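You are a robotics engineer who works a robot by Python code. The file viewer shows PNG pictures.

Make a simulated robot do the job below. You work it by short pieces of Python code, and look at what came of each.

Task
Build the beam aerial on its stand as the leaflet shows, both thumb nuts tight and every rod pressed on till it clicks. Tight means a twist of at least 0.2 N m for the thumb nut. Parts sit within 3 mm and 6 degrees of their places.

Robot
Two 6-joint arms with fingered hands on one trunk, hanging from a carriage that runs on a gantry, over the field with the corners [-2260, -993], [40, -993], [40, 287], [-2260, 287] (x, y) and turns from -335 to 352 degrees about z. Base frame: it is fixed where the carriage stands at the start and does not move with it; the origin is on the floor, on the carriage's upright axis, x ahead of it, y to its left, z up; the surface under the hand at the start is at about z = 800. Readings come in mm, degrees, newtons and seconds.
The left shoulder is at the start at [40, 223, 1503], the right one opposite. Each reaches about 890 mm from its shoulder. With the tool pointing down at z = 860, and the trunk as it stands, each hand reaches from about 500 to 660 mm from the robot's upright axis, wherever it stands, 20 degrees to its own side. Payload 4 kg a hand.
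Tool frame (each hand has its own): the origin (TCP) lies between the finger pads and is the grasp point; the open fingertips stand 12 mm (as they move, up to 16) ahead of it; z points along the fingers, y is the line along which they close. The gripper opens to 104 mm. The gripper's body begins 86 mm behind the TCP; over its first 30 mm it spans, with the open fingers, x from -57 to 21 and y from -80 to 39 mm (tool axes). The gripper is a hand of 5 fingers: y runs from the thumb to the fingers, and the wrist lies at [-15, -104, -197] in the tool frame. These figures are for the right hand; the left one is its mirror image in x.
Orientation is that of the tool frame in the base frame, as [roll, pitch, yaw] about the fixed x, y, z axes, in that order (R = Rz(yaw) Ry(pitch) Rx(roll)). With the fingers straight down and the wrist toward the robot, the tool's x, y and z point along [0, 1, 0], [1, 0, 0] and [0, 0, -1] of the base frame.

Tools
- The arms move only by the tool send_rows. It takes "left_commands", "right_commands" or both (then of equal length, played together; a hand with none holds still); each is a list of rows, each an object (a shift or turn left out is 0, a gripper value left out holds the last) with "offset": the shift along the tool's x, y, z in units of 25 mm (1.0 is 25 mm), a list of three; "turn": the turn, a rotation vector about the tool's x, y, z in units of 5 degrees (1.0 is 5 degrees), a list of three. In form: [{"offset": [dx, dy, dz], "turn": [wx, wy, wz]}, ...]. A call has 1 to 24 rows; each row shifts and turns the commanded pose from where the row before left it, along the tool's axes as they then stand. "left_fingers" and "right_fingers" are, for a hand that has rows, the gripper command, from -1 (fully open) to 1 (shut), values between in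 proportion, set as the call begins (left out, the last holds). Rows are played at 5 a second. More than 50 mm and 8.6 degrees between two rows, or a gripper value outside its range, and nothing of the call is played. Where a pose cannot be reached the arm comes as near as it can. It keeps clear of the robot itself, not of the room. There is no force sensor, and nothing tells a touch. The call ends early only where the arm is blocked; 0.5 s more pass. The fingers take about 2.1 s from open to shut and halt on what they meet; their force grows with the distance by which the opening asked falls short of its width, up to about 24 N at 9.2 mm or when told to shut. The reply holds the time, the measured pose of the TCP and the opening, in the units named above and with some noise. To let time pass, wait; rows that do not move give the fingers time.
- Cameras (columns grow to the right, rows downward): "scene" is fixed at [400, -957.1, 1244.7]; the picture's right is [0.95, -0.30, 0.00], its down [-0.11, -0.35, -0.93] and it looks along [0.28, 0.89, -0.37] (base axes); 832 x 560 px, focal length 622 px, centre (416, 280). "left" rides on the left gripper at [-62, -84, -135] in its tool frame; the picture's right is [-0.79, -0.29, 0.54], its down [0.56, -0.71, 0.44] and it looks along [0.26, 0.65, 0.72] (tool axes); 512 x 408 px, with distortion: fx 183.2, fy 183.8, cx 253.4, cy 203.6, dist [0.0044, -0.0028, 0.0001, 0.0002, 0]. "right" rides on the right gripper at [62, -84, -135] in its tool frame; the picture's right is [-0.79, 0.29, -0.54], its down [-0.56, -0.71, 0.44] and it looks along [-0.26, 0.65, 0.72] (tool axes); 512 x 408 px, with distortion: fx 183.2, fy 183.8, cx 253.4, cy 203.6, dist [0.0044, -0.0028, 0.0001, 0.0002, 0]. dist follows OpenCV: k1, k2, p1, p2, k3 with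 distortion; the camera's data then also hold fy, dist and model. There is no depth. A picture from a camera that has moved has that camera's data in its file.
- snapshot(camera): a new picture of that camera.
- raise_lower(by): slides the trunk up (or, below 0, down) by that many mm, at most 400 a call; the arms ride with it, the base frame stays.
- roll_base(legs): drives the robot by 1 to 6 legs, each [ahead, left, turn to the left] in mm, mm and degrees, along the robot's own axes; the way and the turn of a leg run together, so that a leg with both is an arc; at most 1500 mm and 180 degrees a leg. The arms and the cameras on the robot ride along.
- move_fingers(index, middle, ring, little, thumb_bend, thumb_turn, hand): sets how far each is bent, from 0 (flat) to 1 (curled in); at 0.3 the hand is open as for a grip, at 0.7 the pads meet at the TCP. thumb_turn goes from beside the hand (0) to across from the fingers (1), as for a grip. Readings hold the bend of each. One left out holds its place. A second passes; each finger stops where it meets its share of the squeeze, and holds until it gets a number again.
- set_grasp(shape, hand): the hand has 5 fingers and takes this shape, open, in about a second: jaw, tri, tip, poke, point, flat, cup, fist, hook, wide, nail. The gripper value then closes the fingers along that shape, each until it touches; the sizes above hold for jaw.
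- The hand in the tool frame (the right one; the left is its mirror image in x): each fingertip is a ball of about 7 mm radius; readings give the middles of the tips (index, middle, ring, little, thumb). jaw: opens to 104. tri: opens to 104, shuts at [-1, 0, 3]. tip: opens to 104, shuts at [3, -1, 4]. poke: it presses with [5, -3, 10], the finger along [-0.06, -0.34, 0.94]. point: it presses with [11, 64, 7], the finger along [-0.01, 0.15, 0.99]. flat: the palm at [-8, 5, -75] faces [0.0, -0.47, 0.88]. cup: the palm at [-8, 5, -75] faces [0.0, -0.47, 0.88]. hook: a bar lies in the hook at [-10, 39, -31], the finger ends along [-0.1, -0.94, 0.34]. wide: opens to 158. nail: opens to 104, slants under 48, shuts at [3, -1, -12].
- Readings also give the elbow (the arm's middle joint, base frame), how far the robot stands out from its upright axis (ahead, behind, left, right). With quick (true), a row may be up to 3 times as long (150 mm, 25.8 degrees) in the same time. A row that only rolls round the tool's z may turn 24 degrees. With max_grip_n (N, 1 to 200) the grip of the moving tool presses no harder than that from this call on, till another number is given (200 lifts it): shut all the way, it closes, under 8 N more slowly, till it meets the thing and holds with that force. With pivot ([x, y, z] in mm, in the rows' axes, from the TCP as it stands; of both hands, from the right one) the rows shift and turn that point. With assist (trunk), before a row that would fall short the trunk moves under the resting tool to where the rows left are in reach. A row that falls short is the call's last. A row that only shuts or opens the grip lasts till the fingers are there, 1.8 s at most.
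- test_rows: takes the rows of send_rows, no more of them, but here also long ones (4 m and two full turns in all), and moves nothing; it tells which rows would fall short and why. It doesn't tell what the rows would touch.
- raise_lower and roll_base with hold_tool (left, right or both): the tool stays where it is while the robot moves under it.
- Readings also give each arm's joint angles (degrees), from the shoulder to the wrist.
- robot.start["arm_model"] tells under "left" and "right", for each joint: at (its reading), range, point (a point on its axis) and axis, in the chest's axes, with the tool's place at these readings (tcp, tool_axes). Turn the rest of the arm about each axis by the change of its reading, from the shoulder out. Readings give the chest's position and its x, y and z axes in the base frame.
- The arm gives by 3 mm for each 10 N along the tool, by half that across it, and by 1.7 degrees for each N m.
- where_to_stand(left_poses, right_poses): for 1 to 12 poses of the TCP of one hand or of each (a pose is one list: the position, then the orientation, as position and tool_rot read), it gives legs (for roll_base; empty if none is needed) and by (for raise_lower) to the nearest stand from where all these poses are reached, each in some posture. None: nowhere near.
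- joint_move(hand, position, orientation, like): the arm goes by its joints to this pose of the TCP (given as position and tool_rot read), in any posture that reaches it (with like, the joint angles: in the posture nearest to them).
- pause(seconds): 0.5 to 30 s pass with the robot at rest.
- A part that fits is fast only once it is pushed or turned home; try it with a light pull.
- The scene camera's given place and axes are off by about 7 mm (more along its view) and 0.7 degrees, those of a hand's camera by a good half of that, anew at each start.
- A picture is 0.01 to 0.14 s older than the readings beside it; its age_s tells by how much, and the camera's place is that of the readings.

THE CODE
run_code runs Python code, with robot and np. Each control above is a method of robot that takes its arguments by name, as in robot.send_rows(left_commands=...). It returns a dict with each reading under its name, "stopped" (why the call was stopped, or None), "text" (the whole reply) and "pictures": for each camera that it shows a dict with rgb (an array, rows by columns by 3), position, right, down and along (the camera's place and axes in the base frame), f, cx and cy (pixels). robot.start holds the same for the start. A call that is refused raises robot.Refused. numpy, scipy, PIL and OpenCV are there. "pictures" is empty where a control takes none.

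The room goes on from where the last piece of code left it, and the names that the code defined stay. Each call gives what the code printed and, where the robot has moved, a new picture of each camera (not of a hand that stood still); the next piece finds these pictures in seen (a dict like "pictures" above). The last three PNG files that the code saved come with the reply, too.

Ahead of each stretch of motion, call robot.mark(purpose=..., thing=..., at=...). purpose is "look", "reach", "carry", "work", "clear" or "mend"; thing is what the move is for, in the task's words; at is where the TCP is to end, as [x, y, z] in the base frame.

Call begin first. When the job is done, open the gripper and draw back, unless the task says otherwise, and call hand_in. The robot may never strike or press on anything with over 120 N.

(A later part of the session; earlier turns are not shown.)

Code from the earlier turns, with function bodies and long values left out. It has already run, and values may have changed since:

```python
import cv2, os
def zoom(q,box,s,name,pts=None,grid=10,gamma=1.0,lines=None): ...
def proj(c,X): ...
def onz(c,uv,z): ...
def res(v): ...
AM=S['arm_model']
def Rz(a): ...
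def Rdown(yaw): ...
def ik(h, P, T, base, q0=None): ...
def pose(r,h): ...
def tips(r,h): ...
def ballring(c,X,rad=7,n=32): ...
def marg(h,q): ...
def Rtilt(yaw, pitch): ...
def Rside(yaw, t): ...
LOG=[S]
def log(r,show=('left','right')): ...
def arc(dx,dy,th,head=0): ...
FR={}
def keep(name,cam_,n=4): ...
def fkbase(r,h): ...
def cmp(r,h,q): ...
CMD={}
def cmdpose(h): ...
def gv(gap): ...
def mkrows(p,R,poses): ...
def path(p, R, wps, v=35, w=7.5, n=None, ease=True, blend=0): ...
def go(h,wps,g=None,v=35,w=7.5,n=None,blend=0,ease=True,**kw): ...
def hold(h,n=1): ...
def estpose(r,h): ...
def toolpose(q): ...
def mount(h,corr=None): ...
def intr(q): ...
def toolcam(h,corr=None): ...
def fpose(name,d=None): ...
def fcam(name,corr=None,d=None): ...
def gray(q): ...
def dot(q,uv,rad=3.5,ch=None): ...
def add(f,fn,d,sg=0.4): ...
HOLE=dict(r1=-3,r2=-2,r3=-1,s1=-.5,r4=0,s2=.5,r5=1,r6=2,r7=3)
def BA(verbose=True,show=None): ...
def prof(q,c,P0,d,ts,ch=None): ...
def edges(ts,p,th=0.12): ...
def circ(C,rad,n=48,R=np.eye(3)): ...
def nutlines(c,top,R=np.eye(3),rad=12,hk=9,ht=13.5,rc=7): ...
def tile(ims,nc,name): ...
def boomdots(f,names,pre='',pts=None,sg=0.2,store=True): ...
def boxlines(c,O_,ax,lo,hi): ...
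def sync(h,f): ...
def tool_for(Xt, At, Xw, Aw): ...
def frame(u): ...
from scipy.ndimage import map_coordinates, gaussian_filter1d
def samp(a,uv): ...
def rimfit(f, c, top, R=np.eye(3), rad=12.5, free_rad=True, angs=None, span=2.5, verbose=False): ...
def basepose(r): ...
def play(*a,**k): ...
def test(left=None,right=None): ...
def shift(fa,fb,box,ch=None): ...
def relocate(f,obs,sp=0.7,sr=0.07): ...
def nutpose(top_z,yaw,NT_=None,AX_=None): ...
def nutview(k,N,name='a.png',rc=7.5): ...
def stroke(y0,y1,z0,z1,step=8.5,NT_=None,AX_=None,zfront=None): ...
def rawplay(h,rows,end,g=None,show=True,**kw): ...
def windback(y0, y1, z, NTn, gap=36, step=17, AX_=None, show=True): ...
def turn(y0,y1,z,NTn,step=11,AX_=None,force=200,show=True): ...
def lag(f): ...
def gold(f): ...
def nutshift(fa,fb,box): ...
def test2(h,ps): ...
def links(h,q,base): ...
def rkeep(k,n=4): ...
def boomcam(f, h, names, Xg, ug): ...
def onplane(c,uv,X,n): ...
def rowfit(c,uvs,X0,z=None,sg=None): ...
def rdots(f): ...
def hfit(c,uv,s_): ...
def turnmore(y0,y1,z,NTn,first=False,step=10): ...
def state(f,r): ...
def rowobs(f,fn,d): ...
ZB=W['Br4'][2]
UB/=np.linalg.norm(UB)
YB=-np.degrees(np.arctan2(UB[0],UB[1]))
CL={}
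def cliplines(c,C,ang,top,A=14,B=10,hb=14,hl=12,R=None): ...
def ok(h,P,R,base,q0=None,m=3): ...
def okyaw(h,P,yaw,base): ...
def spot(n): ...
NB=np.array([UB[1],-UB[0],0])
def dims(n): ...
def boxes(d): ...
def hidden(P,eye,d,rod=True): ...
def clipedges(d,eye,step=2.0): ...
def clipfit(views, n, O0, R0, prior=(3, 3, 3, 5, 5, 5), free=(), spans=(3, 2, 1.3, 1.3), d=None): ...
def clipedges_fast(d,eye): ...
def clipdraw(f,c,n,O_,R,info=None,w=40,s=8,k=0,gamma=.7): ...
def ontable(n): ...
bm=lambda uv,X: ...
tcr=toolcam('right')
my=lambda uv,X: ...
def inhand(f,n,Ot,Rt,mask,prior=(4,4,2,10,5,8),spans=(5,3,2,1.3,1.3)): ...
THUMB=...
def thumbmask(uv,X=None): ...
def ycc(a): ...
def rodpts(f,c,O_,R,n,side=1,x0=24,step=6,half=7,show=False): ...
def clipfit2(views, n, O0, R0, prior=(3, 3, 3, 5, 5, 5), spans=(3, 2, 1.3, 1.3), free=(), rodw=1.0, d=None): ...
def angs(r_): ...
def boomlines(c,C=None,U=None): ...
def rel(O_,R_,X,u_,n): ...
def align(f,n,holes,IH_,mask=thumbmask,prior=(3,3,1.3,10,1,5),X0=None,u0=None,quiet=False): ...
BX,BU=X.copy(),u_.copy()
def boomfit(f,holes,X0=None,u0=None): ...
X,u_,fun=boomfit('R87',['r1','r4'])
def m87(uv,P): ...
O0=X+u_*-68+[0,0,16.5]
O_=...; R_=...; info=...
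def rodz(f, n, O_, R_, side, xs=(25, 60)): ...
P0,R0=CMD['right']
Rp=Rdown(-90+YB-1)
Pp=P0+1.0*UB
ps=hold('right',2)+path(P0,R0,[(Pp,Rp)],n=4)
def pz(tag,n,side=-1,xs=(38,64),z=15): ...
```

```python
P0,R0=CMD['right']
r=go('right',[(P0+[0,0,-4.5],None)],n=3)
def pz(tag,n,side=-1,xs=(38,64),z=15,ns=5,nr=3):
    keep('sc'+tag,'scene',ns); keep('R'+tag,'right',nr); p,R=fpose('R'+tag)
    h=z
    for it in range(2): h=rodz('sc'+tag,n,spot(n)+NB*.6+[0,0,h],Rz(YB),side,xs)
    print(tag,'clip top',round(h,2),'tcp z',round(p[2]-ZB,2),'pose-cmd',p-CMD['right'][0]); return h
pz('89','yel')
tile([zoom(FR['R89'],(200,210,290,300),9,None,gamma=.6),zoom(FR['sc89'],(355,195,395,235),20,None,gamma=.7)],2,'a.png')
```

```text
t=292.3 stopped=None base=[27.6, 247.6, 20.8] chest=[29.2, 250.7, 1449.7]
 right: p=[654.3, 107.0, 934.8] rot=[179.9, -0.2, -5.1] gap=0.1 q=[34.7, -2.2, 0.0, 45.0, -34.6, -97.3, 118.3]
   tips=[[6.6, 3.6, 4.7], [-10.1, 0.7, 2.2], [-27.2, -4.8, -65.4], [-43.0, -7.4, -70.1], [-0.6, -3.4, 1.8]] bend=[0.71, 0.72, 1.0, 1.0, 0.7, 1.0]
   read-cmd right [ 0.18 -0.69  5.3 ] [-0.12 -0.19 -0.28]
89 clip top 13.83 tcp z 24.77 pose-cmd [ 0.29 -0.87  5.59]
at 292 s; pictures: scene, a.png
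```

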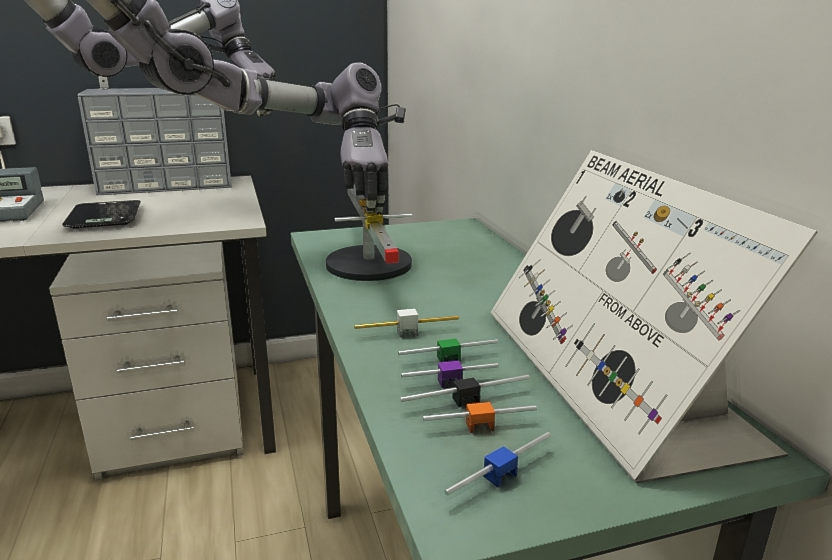

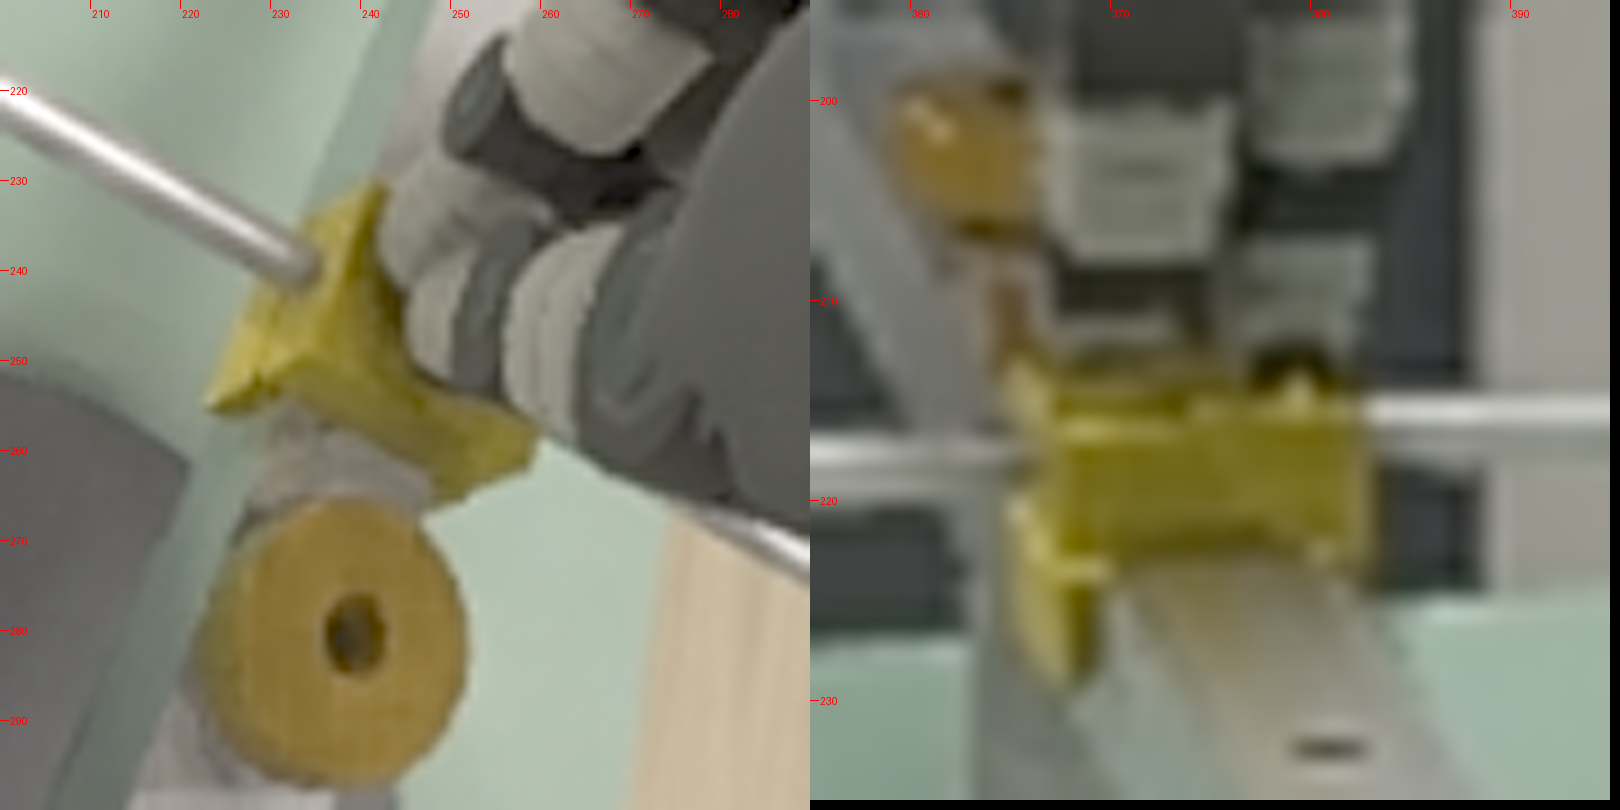

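```python
for k,q in FR.items():
    if q['cam']=='scene':
        r=q['r']
        print(k,[(h[0],r[h+'_position'],r[h+'_tool_rot'][2],r[h+'_finger_gap']) for h in('left','right') if h+'_position' in r and r[h+'_position'][2]<1000])
```

```text
sc0 [('l', [596.6, 173.4, 981.5], 90.0, 103.8)]
sc1 [('l', [594.9, 180.1, 979.9], 90.6, 103.8)]
sc2 [('l', [788.1, 166.3, 984.6], 89.7, 46.0)]
sc3 [('l', [787.9, 165.8, 869.4], 89.6, 46.2), ('r', [345.0, -495.5, 942.1], 55.7, 103.8)]
sc4 [('l', [790.9, 168.8, 816.9], 89.1, 35.7), ('r', [344.9, -495.4, 941.9], 55.7, 103.8)]
sc6 [('l', [699.9, 171.5, 960.9], 84.3, 12.0), ('r', [344.8, -495.3, 941.7], 55.7, 103.8)]
sc7 [('l', [656.0, 170.9, 941.0], 82.6, 12.0), ('r', [344.6, -495.4, 941.7], 55.7, 103.8)]
sc8 [('l', [658.2, 169.7, 930.3], 82.7, 12.0), ('r', [344.6, -495.3, 941.6], 55.7, 103.8)]
sc9 [('l', [657.5, 169.3, 905.6], 82.6, 11.5), ('r', [344.8, -495.3, 941.8], 55.7, 103.8)]
sc10 [('l', [888.2, 146.7, 963.9], 79.5, 39.7), ('r', [345.0, -495.1, 941.6], 55.7, 103.8)]
sc11 [('l', [887.2, 147.3, 858.1], 79.7, 39.7), ('r', [344.0, -495.1, 833.3], 55.7, 103.8)]
sc12 [('l', [888.7, 146.6, 814.2], 80.3, 39.7), ('r', [344.4, -494.4, 833.0], 55.7, 103.8)]
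sc14 [('l', [888.9, 146.0, 892.0], 80.2, 13.0), ('r', [342.5, -494.3, 912.2], 55.7, 103.8)]
sc15 [('l', [698.6, 200.7, 968.0], 104.8, 13.0), ('r', [343.8, -495.2, 912.5], 55.7, 103.8)]
sc16 [('l', [698.9, 202.9, 967.3], 105.2, 14.4), ('r', [474.9, -343.6, 913.5], 70.2, 104.1)]
sc17 [('l', [663.1, 206.3, 945.1], 177.9, 14.3), ('r', [634.0, -67.8, 932.1], 84.2, 42.5)]
sc19 [('l', [663.0, 206.1, 944.9], 177.8, 13.8), ('r', [636.9, -43.9, 904.5], 84.7, 15.7)]
sc20 [('l', [665.3, 205.1, 930.6], 177.9, 13.8), ('r', [637.0, -43.7, 904.4], 84.7, 14.7)]
sc21 [('l', [664.2, 207.2, 929.4], 177.9, 13.8), ('r', [637.2, -43.6, 904.4], 84.8, 14.7)]
sc22 [('l', [656.1, 205.2, 926.7], -18.1, 13.9), ('r', [636.4, -42.9, 904.7], 84.8, 15.3)]
sc23 [('l', [661.6, 206.1, 926.0], 180.0, 38.1), ('r', [636.1, -42.4, 904.5], 84.7, 14.5)]
sc36 [('l', [652.4, 195.9, 922.0], -35.4, 0.1), ('r', [633.1, -42.8, 903.9], 84.8, 14.6)]
sc37 [('l', [649.0, 195.8, 946.1], -35.2, 0.1), ('r', [636.8, -41.8, 903.8], 84.8, 13.9)]
sc38 [('l', [740.3, 44.9, 845.5], 68.1, 39.8), ('r', [637.2, -41.9, 904.0], 84.8, 13.5)]
sc41 [('l', [689.8, 115.8, 949.0], 115.2, 16.0), ('r', [636.7, -42.0, 904.2], 84.8, 14.6)]
sc42 [('l', [655.3, 137.3, 941.1], 82.0, 16.1), ('r', [636.7, -42.1, 904.2], 84.8, 14.6)]
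sc72 [('l', [657.9, 134.5, 933.2], -13.7, 5.1), ('r', [638.7, -50.1, 913.8], 85.4, 14.6)]
sc73 [('l', [659.6, 134.2, 955.5], -3.7, 41.2), ('r', [636.8, -66.2, 935.0], 84.5, 38.8)]
sc74 []
sc75 [('r', [548.4, -48.0, 862.5], 24.6, 25.7)]
sc76 [('r', [592.1, -30.7, 824.6], 24.2, 25.7)]
sc78 [('r', [564.3, -42.7, 848.9], 24.2, 0.1)]
sc80 [('r', [545.2, -41.2, 822.5], 10.4, 1.3)]
sc81 [('r', [587.4, -31.0, 826.4], 8.2, 34.5)]
sc83 [('r', [544.3, -27.8, 848.8], 3.2, 16.5)]
sc84 [('r', [652.3, 105.5, 944.9], -5.0, 16.5)]
sc85 [('r', [653.7, 105.9, 936.9], -5.0, 16.5)]
sc86 [('r', [653.8, 105.6, 931.4], -5.0, 16.6)]
sc87 [('r', [653.8, 106.1, 943.1], -5.0, 23.4)]
sc88 [('r', [654.5, 107.7, 936.6], -4.9, 0.1)]
sc89 [('r', [654.3, 107.0, 934.8], -5.1, 0.1)]
at 292 s; pictures: none, as the robot has not moved
```

```python
ims=[]
for f,h in [('sc17','right'),('sc19','right'),('sc42','left'),('sc73','right')]:
    r=FR[f]['r']; p,R=pose(r,h); c=fcam(f); uv=proj(c,p).astype(int)
    L=[proj(c,np.array([p+R@[0,y,-50],p+R@[0,y,20]])) for y in range(-50,51,10)]+[proj(c,np.array([p+R@[0,-50,z],p+R@[0,50,z]])) for z in range(-50,21,10)]
    T=np.array(r[h+'_fingertips'])
    ims.append(zoom(FR[f],(uv[0]-40,uv[1]-45,uv[0]+40,uv[1]+20),11,None,gamma=.55,grid=0,lines=L,pts=proj(c,p+T[[0,1,4]]@R.T)))
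tile(ims,2,'a.png')
```

```text
at 292 s; pictures: a.png
```

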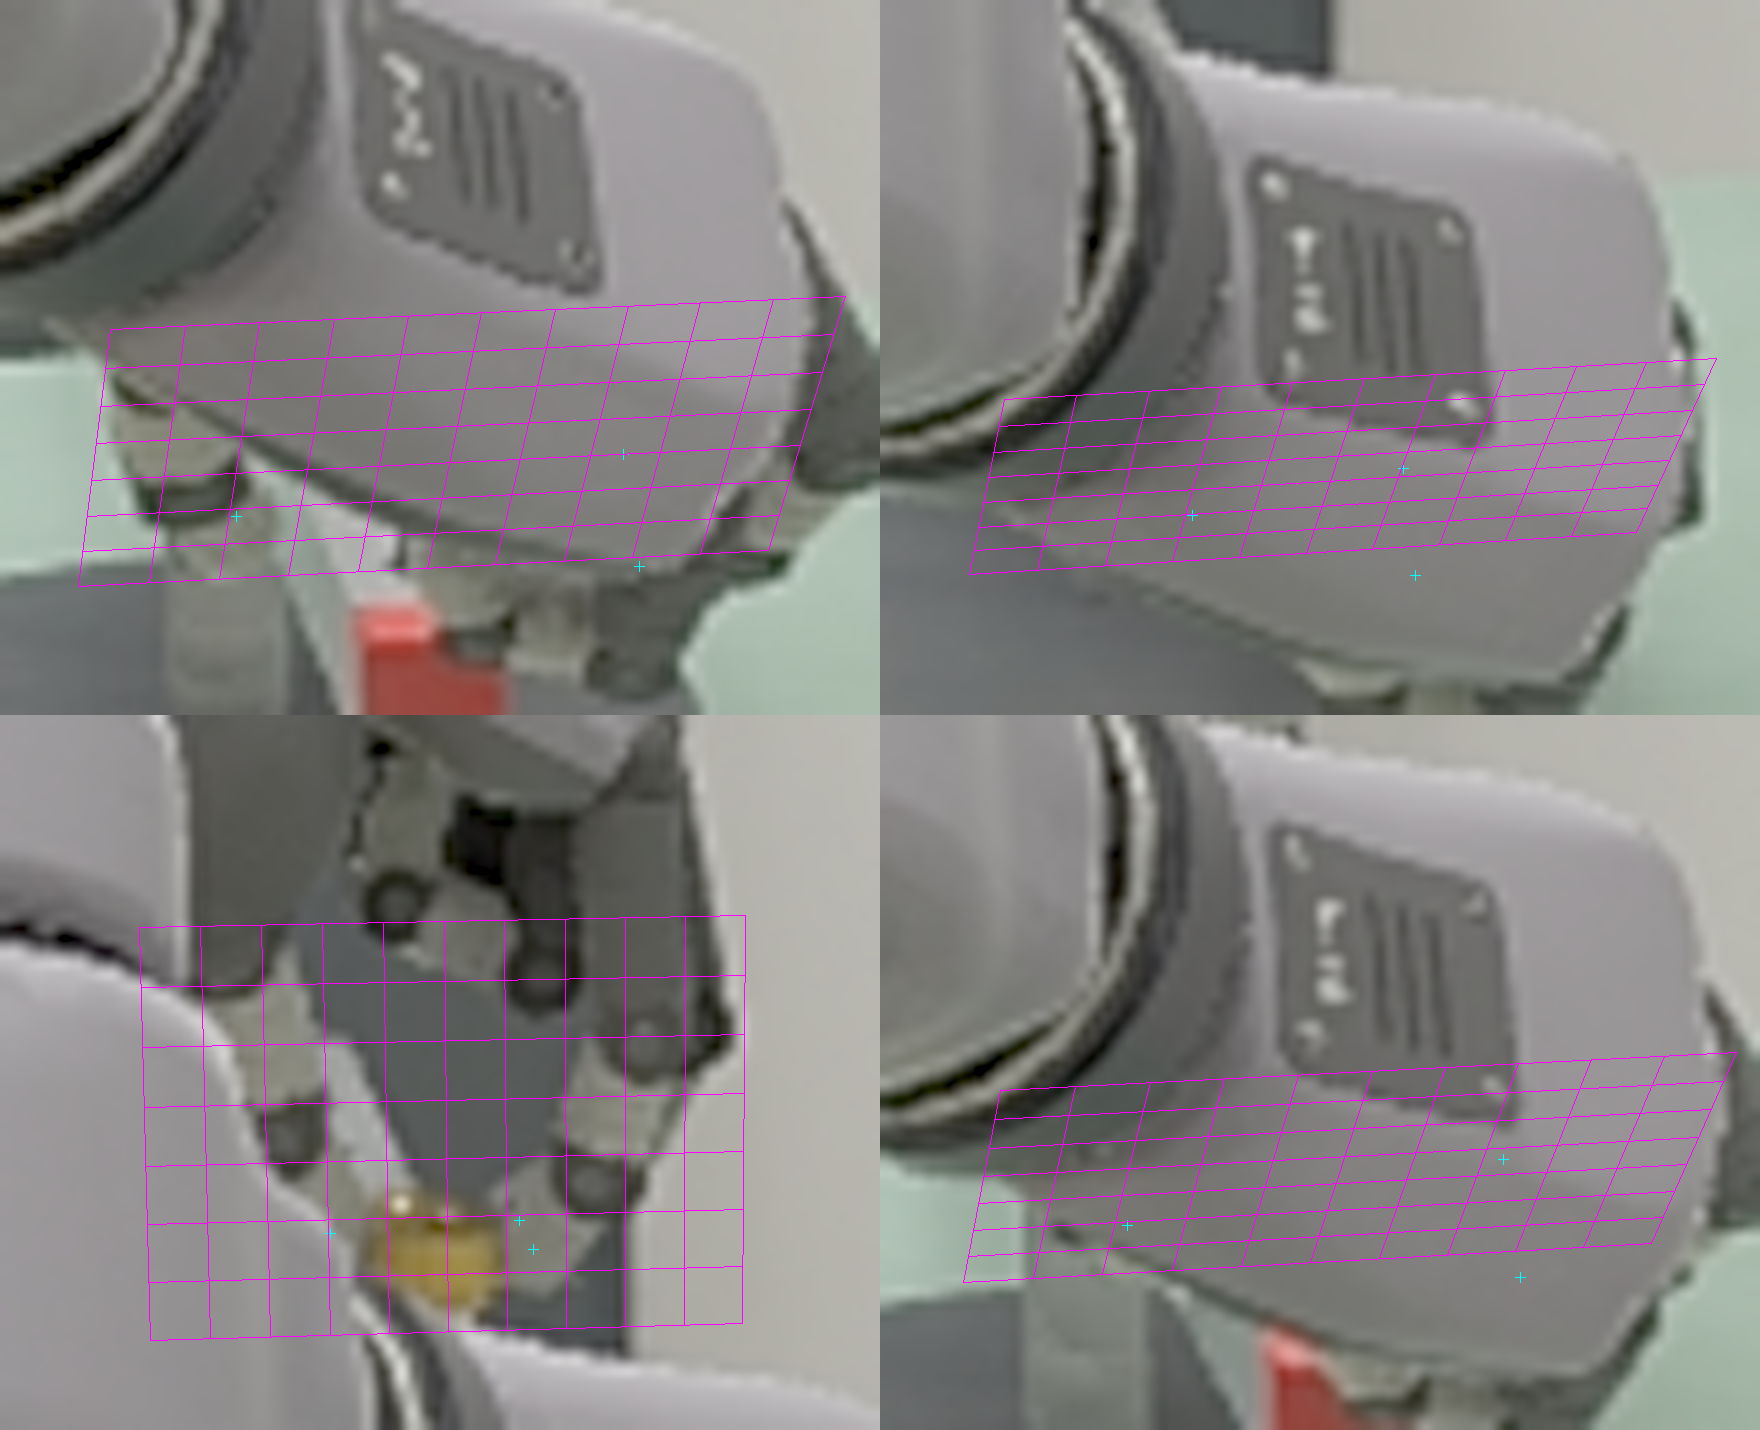

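```python
def pickpose(n):
    O_,R_=ontable(n); yaw=90+CL[n]['ang']; Rg=Rdown(yaw)
    return O_-Rg@np.array([-1.5,0,0.]),yaw
def placepose(n,dz=0): return spot(n)+[0,0,dims(n)['hb']+dz],90+YB
def qfor(P,yaw,base):
    q=None
    for y in np.linspace(0,yaw,4): q,e=ik('right',P,Rdown(y),base,q)
    return q,e
def marg(P,yaw,base):
    q,e=qfor(P,yaw,base)
    if e>.5: return -99
    return min(q[3]-22,112-abs(q[5]),165-abs(q[6]),q[1]+(5.3+.35*q[0])-1.5)
names=['whi','gre','pur','bla','ora','blu']
best=[]
for z in (1330,1350):
  for hd in (33,38,43,48):
    for y0 in (-30,0,30):
        b=(38,y0,hd,z); m=[(round(marg(*pickpose(n),b)),round(min(marg(*placepose(n,-4),b),marg(*placepose(n,45),b)))) for n in names[:5]]
        best.append((min(min(x) for x in m),b,m))
for x in sorted(best,reverse=True)[:10]: print(x)
```

```text
(-99, (38, 30, 48, 1350), [(48, 25), (22, 29), (-99, -99), (-99, 22), (-99, 60)])
(-99, (38, 30, 48, 1330), [(-99, 23), (-99, 27), (-99, -99), (-99, 22), (-99, -99)])
(-99, (38, 30, 43, 1350), [(61, 20), (44, 23), (17, -99), (-99, 19), (-99, 44)])
(-99, (38, 30, 43, 1330), [(66, 20), (25, 21), (-99, -99), (-99, 19), (-99, 44)])
(-99, (38, 30, 38, 1350), [(55, 16), (44, 20), (40, 44), (-99, 6), (-99, 30)])
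(-99, (38, 30, 38, 1330), [(58, 16), (48, 17), (20, 45), (-3, 14), (-99, 29)])
(-99, (38, 30, 33, 1350), [(45, 12), (38, 18), (39, 30), (18, -99), (-99, 21)])
(-99, (38, 30, 33, 1330), [(45, 12), (39, 16), (44, 29), (26, -99), (12, 19)])
(-99, (38, 0, 48, 1350), [(65, 23), (27, 26), (-99, -99), (-99, 22), (-99, 52)])
(-99, (38, 0, 48, 1330), [(53, 23), (-99, 24), (-99, -99), (-99, 22), (-99, 53)])
at 292 s; pictures: none, as the robot has not moved
```

```python
print(AM['right']['range'])
for b in [(38,0,35,1340),(38,10,36,1340),(38,45,35,1340),(38,-20,38,1345)]:
    print(b)
    for n in names:
        s=n
        for P,yaw in [pickpose(n),placepose(n,-4),placepose(n,40)]:
            q,e=qfor(P,yaw,b); s+=f'  {np.round(q[[0,1,3,4,5,6]]).astype(int)} e{e:.1f}'
        print('  ',s)
```

```text
[[-66.0, 170.0], [-23.0, 147.0], [0.0, 0.0], [2.0, 144.0], [-164.0, 164.0], [-115.0, 115.0], [-172.0, 172.0]]
(38, 0, 35, 1340)
   whi  [ -2  46  90  77 -65 -58] e0.0  [ 50  -8  47  22 -72 -48] e0.0  [ 51  -9  54  21 -79 -45] e0.0
   gre  [  3  52  70  89 -70 -79] e0.0  [ 31   3  80  31 -87 -47] e0.0  [ 33   3  85  31 -93 -44] e0.0
   pur  [ -8  60  70 102 -64 -84] e0.0  [  8  36 102  63 -80 -42] e0.0  [  9  41 107  66 -83 -36] e0.0
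   bla  [  1  59  55 101 -76 -98] e0.0  [  66   -2    2 -145   46  112] e25.5  [  73   -3    2 -145   48  113] e12.3
   ora  [  -1   61   46  108  -73 -101] e0.0  [ 17  23  98  51 -87 -43] e0.0  [ 19  25 103  53 -92 -38] e0.0
   blu  [  48   64    2 -123   84    8] e228.9  [ 39  -3  66  25 -80 -48] e0.0  [ 41  -4  72  25 -87 -45] e0.0
(38, 10, 36, 1340)
   whi  [ -6  50  90  81 -62 -59] e0.0  [ 47  -7  53  22 -74 -48] e0.0  [ 48  -7  59  21 -81 -44] e0.0
   gre  [  0  54  70  93 -68 -80] e0.0  [ 29   6  83  33 -87 -46] e0.0  [ 31   6  88  34 -93 -42] e0.0
   pur  [-10  62  68 107 -62 -86] e0.0  [  5  41 103  66 -77 -41] e0.0  [  6  46 108  70 -78 -35] e0.0
   bla  [   0   60   53  104  -75 -101] e0.0  [  69   -1    2 -141   43  108] e14.4  [ 66 -10  22  22 -61 -48] e0.0
   ora  [ 17  57   2 -81  83  45] e5.8  [ 14  27  99  54 -85 -42] e0.0  [ 16  29 104  56 -89 -36] e0.0
   blu  [  48   66    2 -123   84    7] e244.1  [ 37  -1  69  27 -82 -48] e0.0  [ 39  -1  75  26 -88 -44] e0.0
(38, 45, 35, 1340)
   whi  [ -7  53  88  86 -61 -63] e0.0  [ 43  -5  60  24 -79 -48] e0.0  [ 44  -5  66  23 -85 -45] e0.0
   gre  [  2  55  64  95 -71 -86] e0.0  [ 27   9  86  37 -88 -46] e0.0  [ 29   9  91  37 -94 -42] e0.0
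   pur  [ -6  61  61 107 -67 -92] e0.0  [  2  46 103  72 -73 -43] e0.0  [  2  52 108  76 -73 -37] e0.0
   bla  [  10   58   39   98  -82 -109] e0.0  [ 58  -9  30  23 -63 -51] e0.0  [ 56 -10  42  21 -72 -46] e0.0
   ora  [ 31  58   2 -92  83  34] e127.0  [ 12  31 100  59 -83 -42] e0.0  [ 13  35 105  62 -86 -37] e0.0
   blu  [  52   68    2 -126   82    5] e268.7  [ 34   1  75  29 -85 -48] e0.0  [ 36   1  80  29 -91 -45] e0.0
(38, -20, 38, 1345)
   whi  [ -6  48  92  78 -61 -56] e0.0  [ 51  -6  45  22 -70 -47] e0.0  [ 51  -7  53  21 -77 -44] e0.0
   gre  [ -3  54  73  93 -65 -77] e0.0  [ 31   5  80  32 -85 -45] e0.0  [ 32   5  85  32 -91 -42] e0.0
   pur  [-14  63  73 108 -57 -83] e0.0  [  5  38 103  63 -77 -39] e0.0  [  6  43 108  67 -78 -33] e0.0
   bla  [ -7  62  59 108 -69 -97] e0.0  [ 170  -20    2  163 -115   95] e1306.4  [ 67 -10  19  21 -58 -46] e14.2
   ora  [ -3  57  23 -65  76  56] e0.0  [ 15  25  98  51 -85 -41] e0.0  [ 16  27 103  53 -89 -36] e0.0
   blu  [  43   64    2 -117   86    8] e222.8  [ 39  -2  65  25 -79 -47] e0.0  [ 40  -2  71  25 -85 -44] e0.0
at 292 s; pictures: none, as the robot has not moved
```

```python
Q0=np.array([20,30,0,75,60,-75,-60.])
def qfor(P,yaw,base): return ik('right',P,Rdown(yaw),base,Q0)
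def tab(bs,ns):
    out=[]
    for b in bs:
        m=[(round(marg(*pickpose(n),b)),round(min(marg(*placepose(n,-4),b),marg(*placepose(n,40),b)))) for n in ns]
        out.append((min(min(x) for x in m),b,m))
    for x in sorted(out,reverse=True)[:6]: print(x)
tab([(38,y0,hd,z) for z in (1330,1345,1365) for hd in (32,35,38,41) for y0 in (15,30,45,60)],['whi','gre','pur','bla'])
tab([(38,y0,hd,z) for z in (1330,1345,1365) for hd in (32,35,38,41) for y0 in (0,15,30,45)],['whi','gre','pur','bla','ora'])
tab([(38,y0,hd,z) for z in (1310,1330,1345) for hd in (28,32,36,40,44) for y0 in (-180,-160,-140,-120,-100)],['ora','blu'])
```

```text
(17, (38, 30, 41, 1345), [(59, 18), (45, 21), (41, 55), (22, 17)])
(17, (38, 30, 41, 1330), [(62, 18), (48, 20), (44, 57), (27, 17)])
(16, (38, 15, 41, 1330), [(61, 18), (51, 19), (47, 52), (32, 16)])
(15, (38, 60, 38, 1330), [(61, 17), (43, 18), (38, 53), (15, 16)])
(15, (38, 45, 41, 1345), [(61, 19), (43, 22), (37, 60), (15, 17)])
(15, (38, 45, 38, 1345), [(57, 16), (42, 20), (38, 48), (16, 15)])
(16, (38, 15, 41, 1330), [(61, 18), (51, 19), (47, 52), (32, 16), (20, 34)])
(13, (38, 30, 38, 1330), [(58, 16), (48, 18), (45, 45), (28, 14), (13, 29)])
(11, (38, 30, 41, 1330), [(62, 18), (48, 20), (44, 57), (27, 17), (11, 37)])
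(11, (38, 15, 41, 1345), [(58, 18), (48, 21), (44, 51), (28, 11), (14, 34)])
(5, (38, 0, 41, 1330), [(59, 17), (53, 19), (49, 48), (36, 5), (26, 31)])
(2, (38, 15, 38, 1330), [(56, 15), (48, 18), (48, 41), (32, 2), (21, 26)])
(18, (38, -100, 44, 1330), [(48, 22), (18, 18)])
(18, (38, -100, 44, 1310), [(48, 20), (25, 18)])
(18, (38, -120, 44, 1345), [(50, 23), (21, 18)])
(18, (38, -120, 44, 1330), [(51, 21), (26, 18)])
(18, (38, -120, 44, 1310), [(51, 19), (31, 18)])
(18, (38, -140, 44, 1330), [(55, 20), (32, 18)])
at 292 s; pictures: none, as the robot has not moved
```

```python
tab([(38,y0,hd,z) for z in (1300,1320) for hd in (46,50,54,58) for y0 in (-80,-60,-40,-20)],names)
cS=fcam('sc89')
for nm,uv,z in [('scale',(102,218),750),('device',(30,222),750),('cab',(160,192),750)]: print(nm,onz(cS,uv,z))
r=LOG[-1]; print([ (k,r[k]) for k in r if 'stand' in k or 'elbow' in k])
print(r['left_position'])
```

```text
(-99, (38, -20, 58, 1320), [(-99, 26), (-99, 40), (-99, -99), (-99, 30), (-99, -99), (-99, 29)])
(-99, (38, -20, 58, 1300), [(-99, 24), (-99, 39), (-99, -99), (-99, 29), (-99, -99), (-99, 27)])
(-99, (38, -20, 54, 1320), [(-99, 25), (-99, 30), (-99, -99), (-99, 27), (-99, -99), (-99, 25)])
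(-99, (38, -20, 54, 1300), [(-99, 23), (-99, 28), (-99, -99), (-99, 27), (-99, -99), (-99, 23)])
(-99, (38, -20, 50, 1320), [(68, 25), (52, 24), (-99, -99), (35, 24), (-99, 55), (-99, 23)])
(-99, (38, -20, 50, 1300), [(-99, 23), (-99, 22), (-99, -99), (-99, 24), (-99, 57), (-99, 20)])
scale [ 72.24 848.79 750.  ]
device [-102.78  857.58  750.  ]
cab [ 202.47 1110.95  750.  ]
[('left_elbow', [170.6, 595.5, 1179.9]), ('right_elbow', [345.1, 147.4, 1185.5]), ('stands out', [653.0, 94.0, 383.0, 398.0])]
[488.9, 666.9, 1045.4]
at 292 s; pictures: none, as the robot has not moved
```

```python
SA=(37,18,41.,1330)
def tobase(P,R,bfrom,bto):
    # the same arm posture, seen at another stand
    Q=Rz(bto[2]-bfrom[2]); return np.array([bto[0],bto[1],bto[3]])+Q@(np.array(P)-[bfrom[0],bfrom[1],bfrom[3]]),Q@R
def curbase():
    p,h=basepose(LOG[-1]); return (p[0],p[1],h,p[2])
b0=curbase(); print(b0)
Pw,yw=pickpose('whi'); Ph=Pw+[0,-6,45]
Pt,Rt_=tobase(Ph,Rdown(yw),SA,b0); print(Pt)
P0,R0=CMD['right']
robot.mark(purpose='clear',thing='yellow rod clip',at=[float(x) for x in P0+[0,0,30]])
r=go('right',[(P0+[0,0,22],None)],n=2,ease=False)
h=pz('90','yel')
robot.mark(purpose='reach',thing='white rod clip',at=[float(x) for x in Pw])
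P0,R0=CMD['right']
ps=path(P0,R0,[(P0+[-12,-18,35],Rdown(-70)),((P0+Pt)/2+[0,0,20],Rdown(-5)),(Pt,Rt_)],w=8.2,blend=1)
print(len(ps),test(right=ps))
r=play(right=ps,rf=gv(33))
```

```text
(np.float64(29.2), np.float64(250.7), np.float64(20.640541327743122), np.float64(1449.7))
[ 544.1  -106.52 1001.  ]
t=293.2 stopped=None base=[27.7, 247.6, 20.8] chest=[29.0, 250.9, 1449.6]
 right: p=[652.6, 107.5, 950.9] rot=[-179.8, 0.0, -5.0] gap=0.1 q=[34.0, -2.2, 0.0, 49.3, -34.7, -100.3, 116.0]
   tips=[[5.8, 4.4, 4.3], [-10.6, 1.2, 2.7], [-27.2, -4.8, -65.4], [-43.0, -7.4, -70.1], [-0.4, -2.4, 1.8]] bend=[0.7, 0.72, 1.0, 1.0, 0.71, 1.0]
   read-cmd right [-1.52 -0.19 -0.6 ] [ 0.2  -0.02 -0.18]
90 clip top 13.64 tcp z 41.35 pose-cmd [-1.17  0.02  0.17]
21 every row is in reach
t=297.9 stopped=None base=[27.7, 247.6, 20.8] chest=[29.0, 251.0, 1449.6]
 right: p=[542.1, -106.7, 1000.8] rot=[180.0, 0.0, 155.4] gap=31.6 q=[-32.9, 83.1, 0.0, 98.6, 117.1, -33.0, -63.4]
   tips=[[7.9, 24.0, 4.2], [-9.9, 23.5, 3.6], [-25.9, -6.7, -55.7], [-41.2, -9.4, -62.6], [0.1, -25.3, 3.3]] bend=[0.57, 0.57, 0.95, 0.96, 0.57, 1.0]
   read-cmd right [-2.   -0.18 -0.2 ] [ 0.   -0.    0.12]
at 298 s; pictures: scene, right
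```

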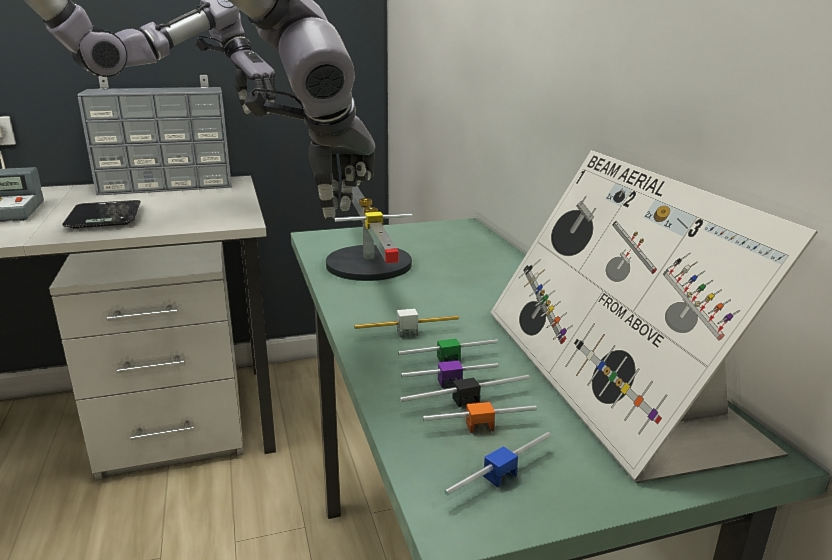

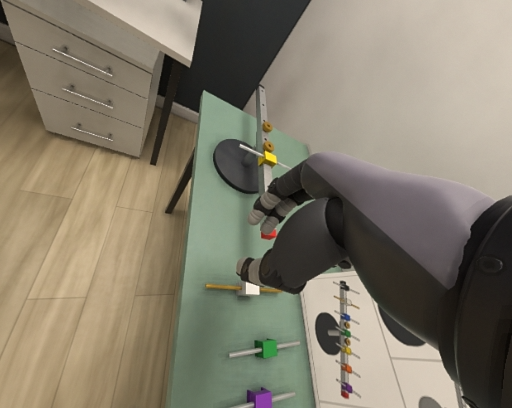

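```python
b0=curbase()
leg=arc(SA[0]-b0[0],SA[1]-b0[1],SA[2]-b0[2],b0[2]); print(leg)
r=log(robot.roll_base(legs=[leg]),('right','left'))
b1=curbase(); print(b1)
if not r['stopped']:
    p=np.array(r['right_position'])
    if np.linalg.norm(p[:2]-Ph[:2])<16:
        r=log(robot.raise_lower(by=float(SA[3]-b1[3])),('right','left'))
keep('R91','right',6); keep('sc91','scene',6); sync('right','R91')
print(curbase(),CMD['right'][0],Ph)
```

```text
[-113.10994216189953, -205.26660013747477, 20.354097003678017]
t=299.8 stopped=None base=[40.4, 19.4, 41.4] chest=[38.1, 18.8, 1450.1]
 right: p=[645.4, -133.3, 1000.6] rot=[179.9, -0.1, 175.9] gap=31.6 q=[-32.9, 83.1, 0.0, 98.6, 117.0, -33.0, -63.2]
   tips=[[7.9, 24.0, 4.2], [-9.9, 23.5, 3.6], [-25.9, -6.7, -55.7], [-41.2, -9.4, -62.6], [0.1, -25.3, 3.3]] bend=[0.57, 0.57, 0.95, 0.96, 0.57, 1.0]
 left: p=[322.4, 572.8, 1045.8] rot=[179.8, 0.1, 57.4] gap=41.2 q=[33.8, 7.8, 0.0, 79.0, 43.5, -100.0, -64.9]
   tips=[[-7.7, 27.4, 4.3], [10.9, 27.7, 3.9], [25.8, -6.8, -55.4], [42.6, -9.8, -61.8], [0.2, -29.2, 2.8]] bend=[0.55, 0.55, 0.95, 0.96, 0.53, 1.0]
(np.float64(38.1), np.float64(18.8), np.float64(41.37564916597005), np.float64(1450.1))
t=301.9 stopped=None base=[40.4, 18.9, 41.4] chest=[37.5, 17.3, 1329.7]
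 right: p=[646.2, -132.2, 880.3] rot=[179.9, -0.1, 175.9] gap=31.6 q=[-32.3, 82.4, 0.0, 98.5, 116.0, -33.6, -62.7]
   tips=[[7.9, 24.0, 4.2], [-9.9, 23.5, 3.6], [-25.9, -6.7, -55.7], [-41.2, -9.4, -62.6], [0.1, -25.3, 3.3]] bend=[0.57, 0.57, 0.95, 0.96, 0.57, 1.0]
 left: p=[322.1, 571.1, 925.3] rot=[179.9, 0.0, 57.4] gap=41.2 q=[33.8, 7.8, 0.0, 79.0, 43.5, -99.9, -64.9]
   tips=[[-7.7, 27.4, 4.3], [10.9, 27.7, 3.9], [25.8, -6.8, -55.4], [42.6, -9.8, -61.8], [0.2, -29.2, 2.8]] bend=[0.55, 0.55, 0.95, 0.96, 0.53, 1.0]
(np.float64(37.5), np.float64(17.3), np.float64(41.39990948079502), np.float64(1329.7)) [ 645.94 -133.16  880.94] [ 644.01 -137.77  881.3 ]
at 302 s; pictures: scene, right, left
```

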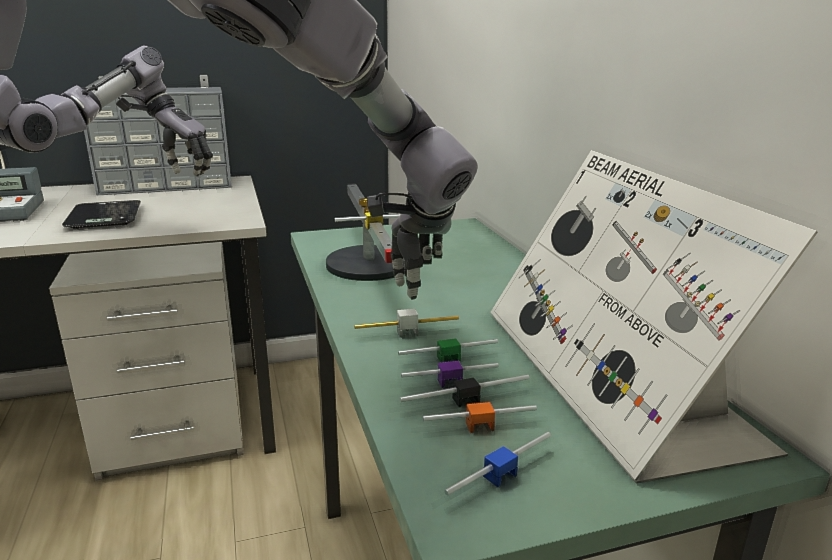

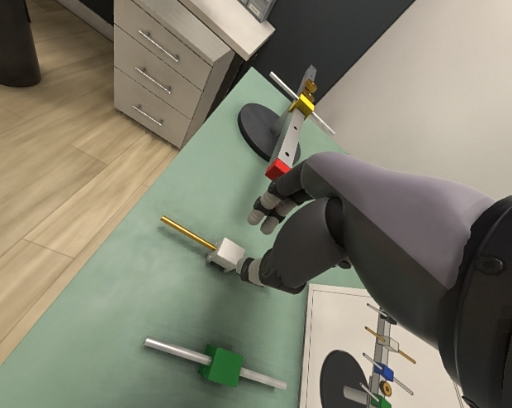

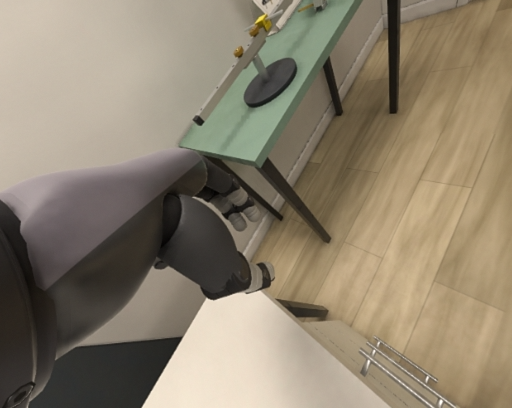

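```python
def tablefit(f,n,mask=None,sides=(),draw=True):
    c=fcam(f); O0,R0=ontable(n)
    O_,R_,info=clipfit2([(f,c,mask,sides)],n,O0,R0,prior=(4,4,.5,.3,.3,4),spans=(4,3,2,1.3,1.3))
    a=np.degrees(np.arctan2(R_[1,0],R_[0,0])); print(n,O_,round(a,2),'was',O0,round(CL[n]['ang'],2),'rms',round(info['rms'],2),info['n'],len(info['rod']))
    return O_,R_,a,(clipdraw(f,c,n,O_,R_,info,w=75,s=5) if draw else None)
def openmask(uv,X=None,sh=(-3,9)):
    T=THUMB+np.array(sh,np.float32)
    return np.array([cv2.pointPolygonTest(T,(float(u),float(v)),False)>=0 for u,v in uv])|(uv[:,0]>276)&(uv[:,1]<300)
Ow,Rw,aw,im1=tablefit('R91','whi',openmask,(-1,))
Og,Rg_,ag,im2=tablefit('R91','gre',None,(-1,1))
tile([im1,im2],2,'a.png')
```

```text
whi [ 644.01 -133.63  836.3 ] -4.31 was [ 645.51 -131.88  836.3 ] -4.36 rms 0.26 67 9
gre [ 677.31 -225.73  826.25] -1.78 was [ 679.56 -224.57  826.3 ] -1.57 rms 0.26 62 12
at 302 s; pictures: a.png
```

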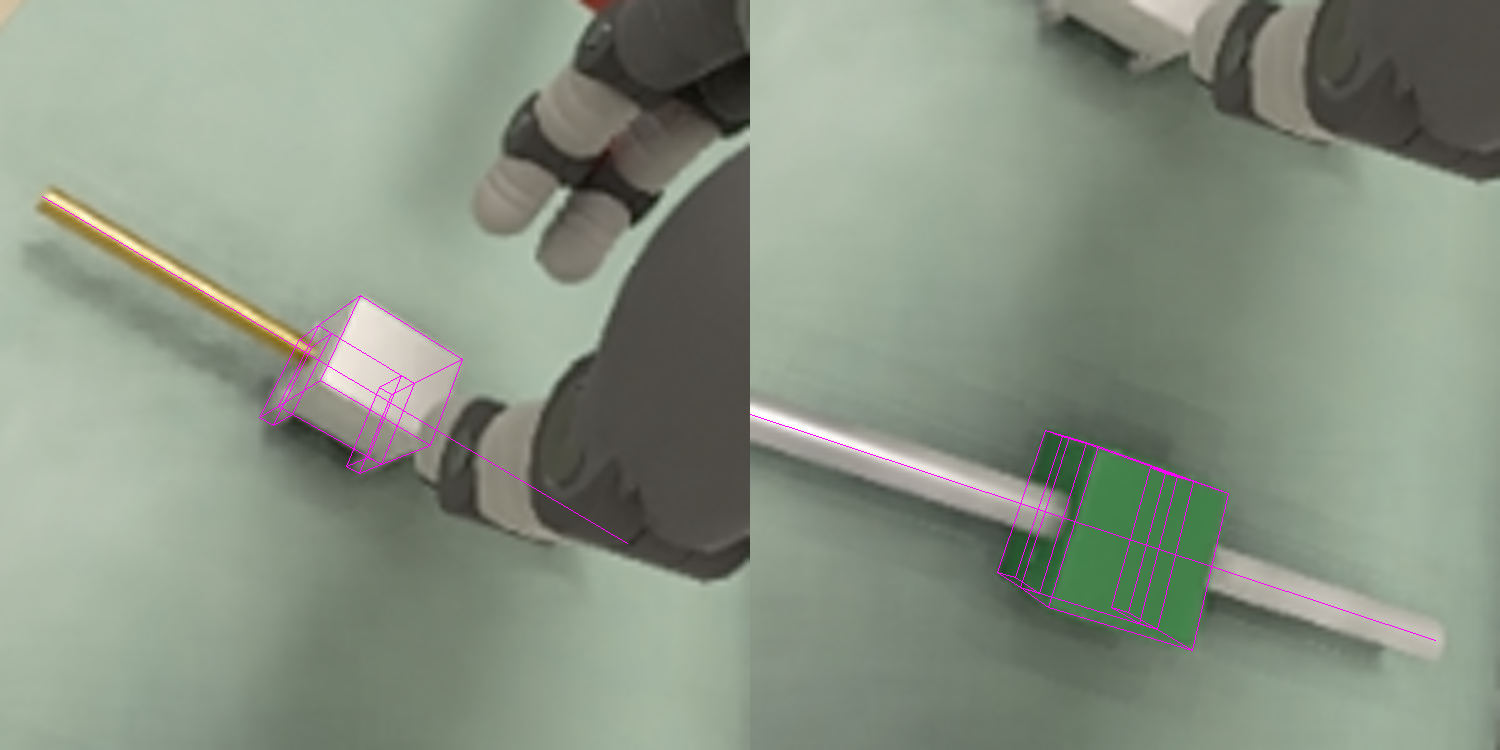

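```python
CL['gre']['c']=np.r_[Og[:2],820.3]; CL['gre']['ang']=ag
Rg=Rdown(90+aw-1.2); Pg=Ow-Rg@np.array([-1.0,-0.7,-3.5])+[0,0,-1]
print(Pg)
r=go('right',[(Pg+[0,0,18],Rg),(Pg,Rg)],v=16)
keep('R92','right',4); p,R=fpose('R92'); Ot,Rt=R.T@(Ow-p),R.T@Rw@np.diag([-1.,-1,1]); print(Ot,angs(Rt))
o,r_,info=clipfit2([('R92',tcr,openmask,(1,))],'whi',Ot,Rt,prior=(3,3,1,.5,.5,3)); print(o,angs(r_))
if abs(o[0]+1)<2.5 and abs(o[1])<3:
    r=play(right=hold('right',1),rf=1,max_grip_n=12)
    keep('R93','right',8)
    o,r_,info=clipfit2([('R93',tcr,thumbmask,(1,))],'whi',o,r_,prior=(3,3,1.3,10,1,5)); print(o,angs(r_),info['rms'],info['n'])
    tile([clipdraw('R93',tcr,'whi',o,r_,info,w=70,s=7),zoom(FR['R93'],(220,215,280,275),16,None,gamma=.8,pts=info['pts'][0])],2,'a.png')
```

```text
[ 643.08 -132.84  831.8 ]
t=303.4 stopped=None base=[40.5, 18.9, 41.4] chest=[37.7, 17.1, 1329.6]
 right: p=[642.8, -133.3, 830.4] rot=[-180.0, 0.2, 174.7] gap=31.6 q=[-22.5, 64.5, 0.0, 94.0, 96.3, -44.1, -58.6]
   tips=[[7.9, 24.0, 4.2], [-9.9, 23.5, 3.6], [-25.9, -6.7, -55.7], [-41.2, -9.4, -62.6], [0.1, -25.3, 3.3]] bend=[0.57, 0.57, 0.95, 0.96, 0.57, 1.0]
   read-cmd right [-0.28 -0.46 -1.4 ] [-0.02 -0.2   0.21]
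[-1.58 -0.57 -6.27] [-0.06  0.15 -0.9 ]
[-1.28 -1.42 -6.18] [-0.37 -0.09 -0.88]
t=304.5 stopped=None base=[40.4, 18.9, 41.4] chest=[37.6, 17.2, 1329.6]
 right: p=[642.5, -133.3, 830.2] rot=[-180.0, 0.2, 174.7] gap=17.1 q=[-22.5, 64.6, 0.0, 94.0, 96.2, -44.0, -58.5]
   tips=[[7.7, 15.1, 3.5], [-9.9, 14.0, 4.1], [-25.3, -7.0, -56.3], [-41.4, -10.7, -63.7], [0.8, -18.2, 2.9]] bend=[0.64, 0.64, 0.96, 0.97, 0.62, 1.0]
   read-cmd right [-0.58 -0.46 -1.6 ] [-0.02 -0.2   0.21]
[-1.43 -3.34 -6.01] [-1.19 -0.73  1.43] 0.30074133816160925 41
at 304 s; pictures: scene, right, a.png
```

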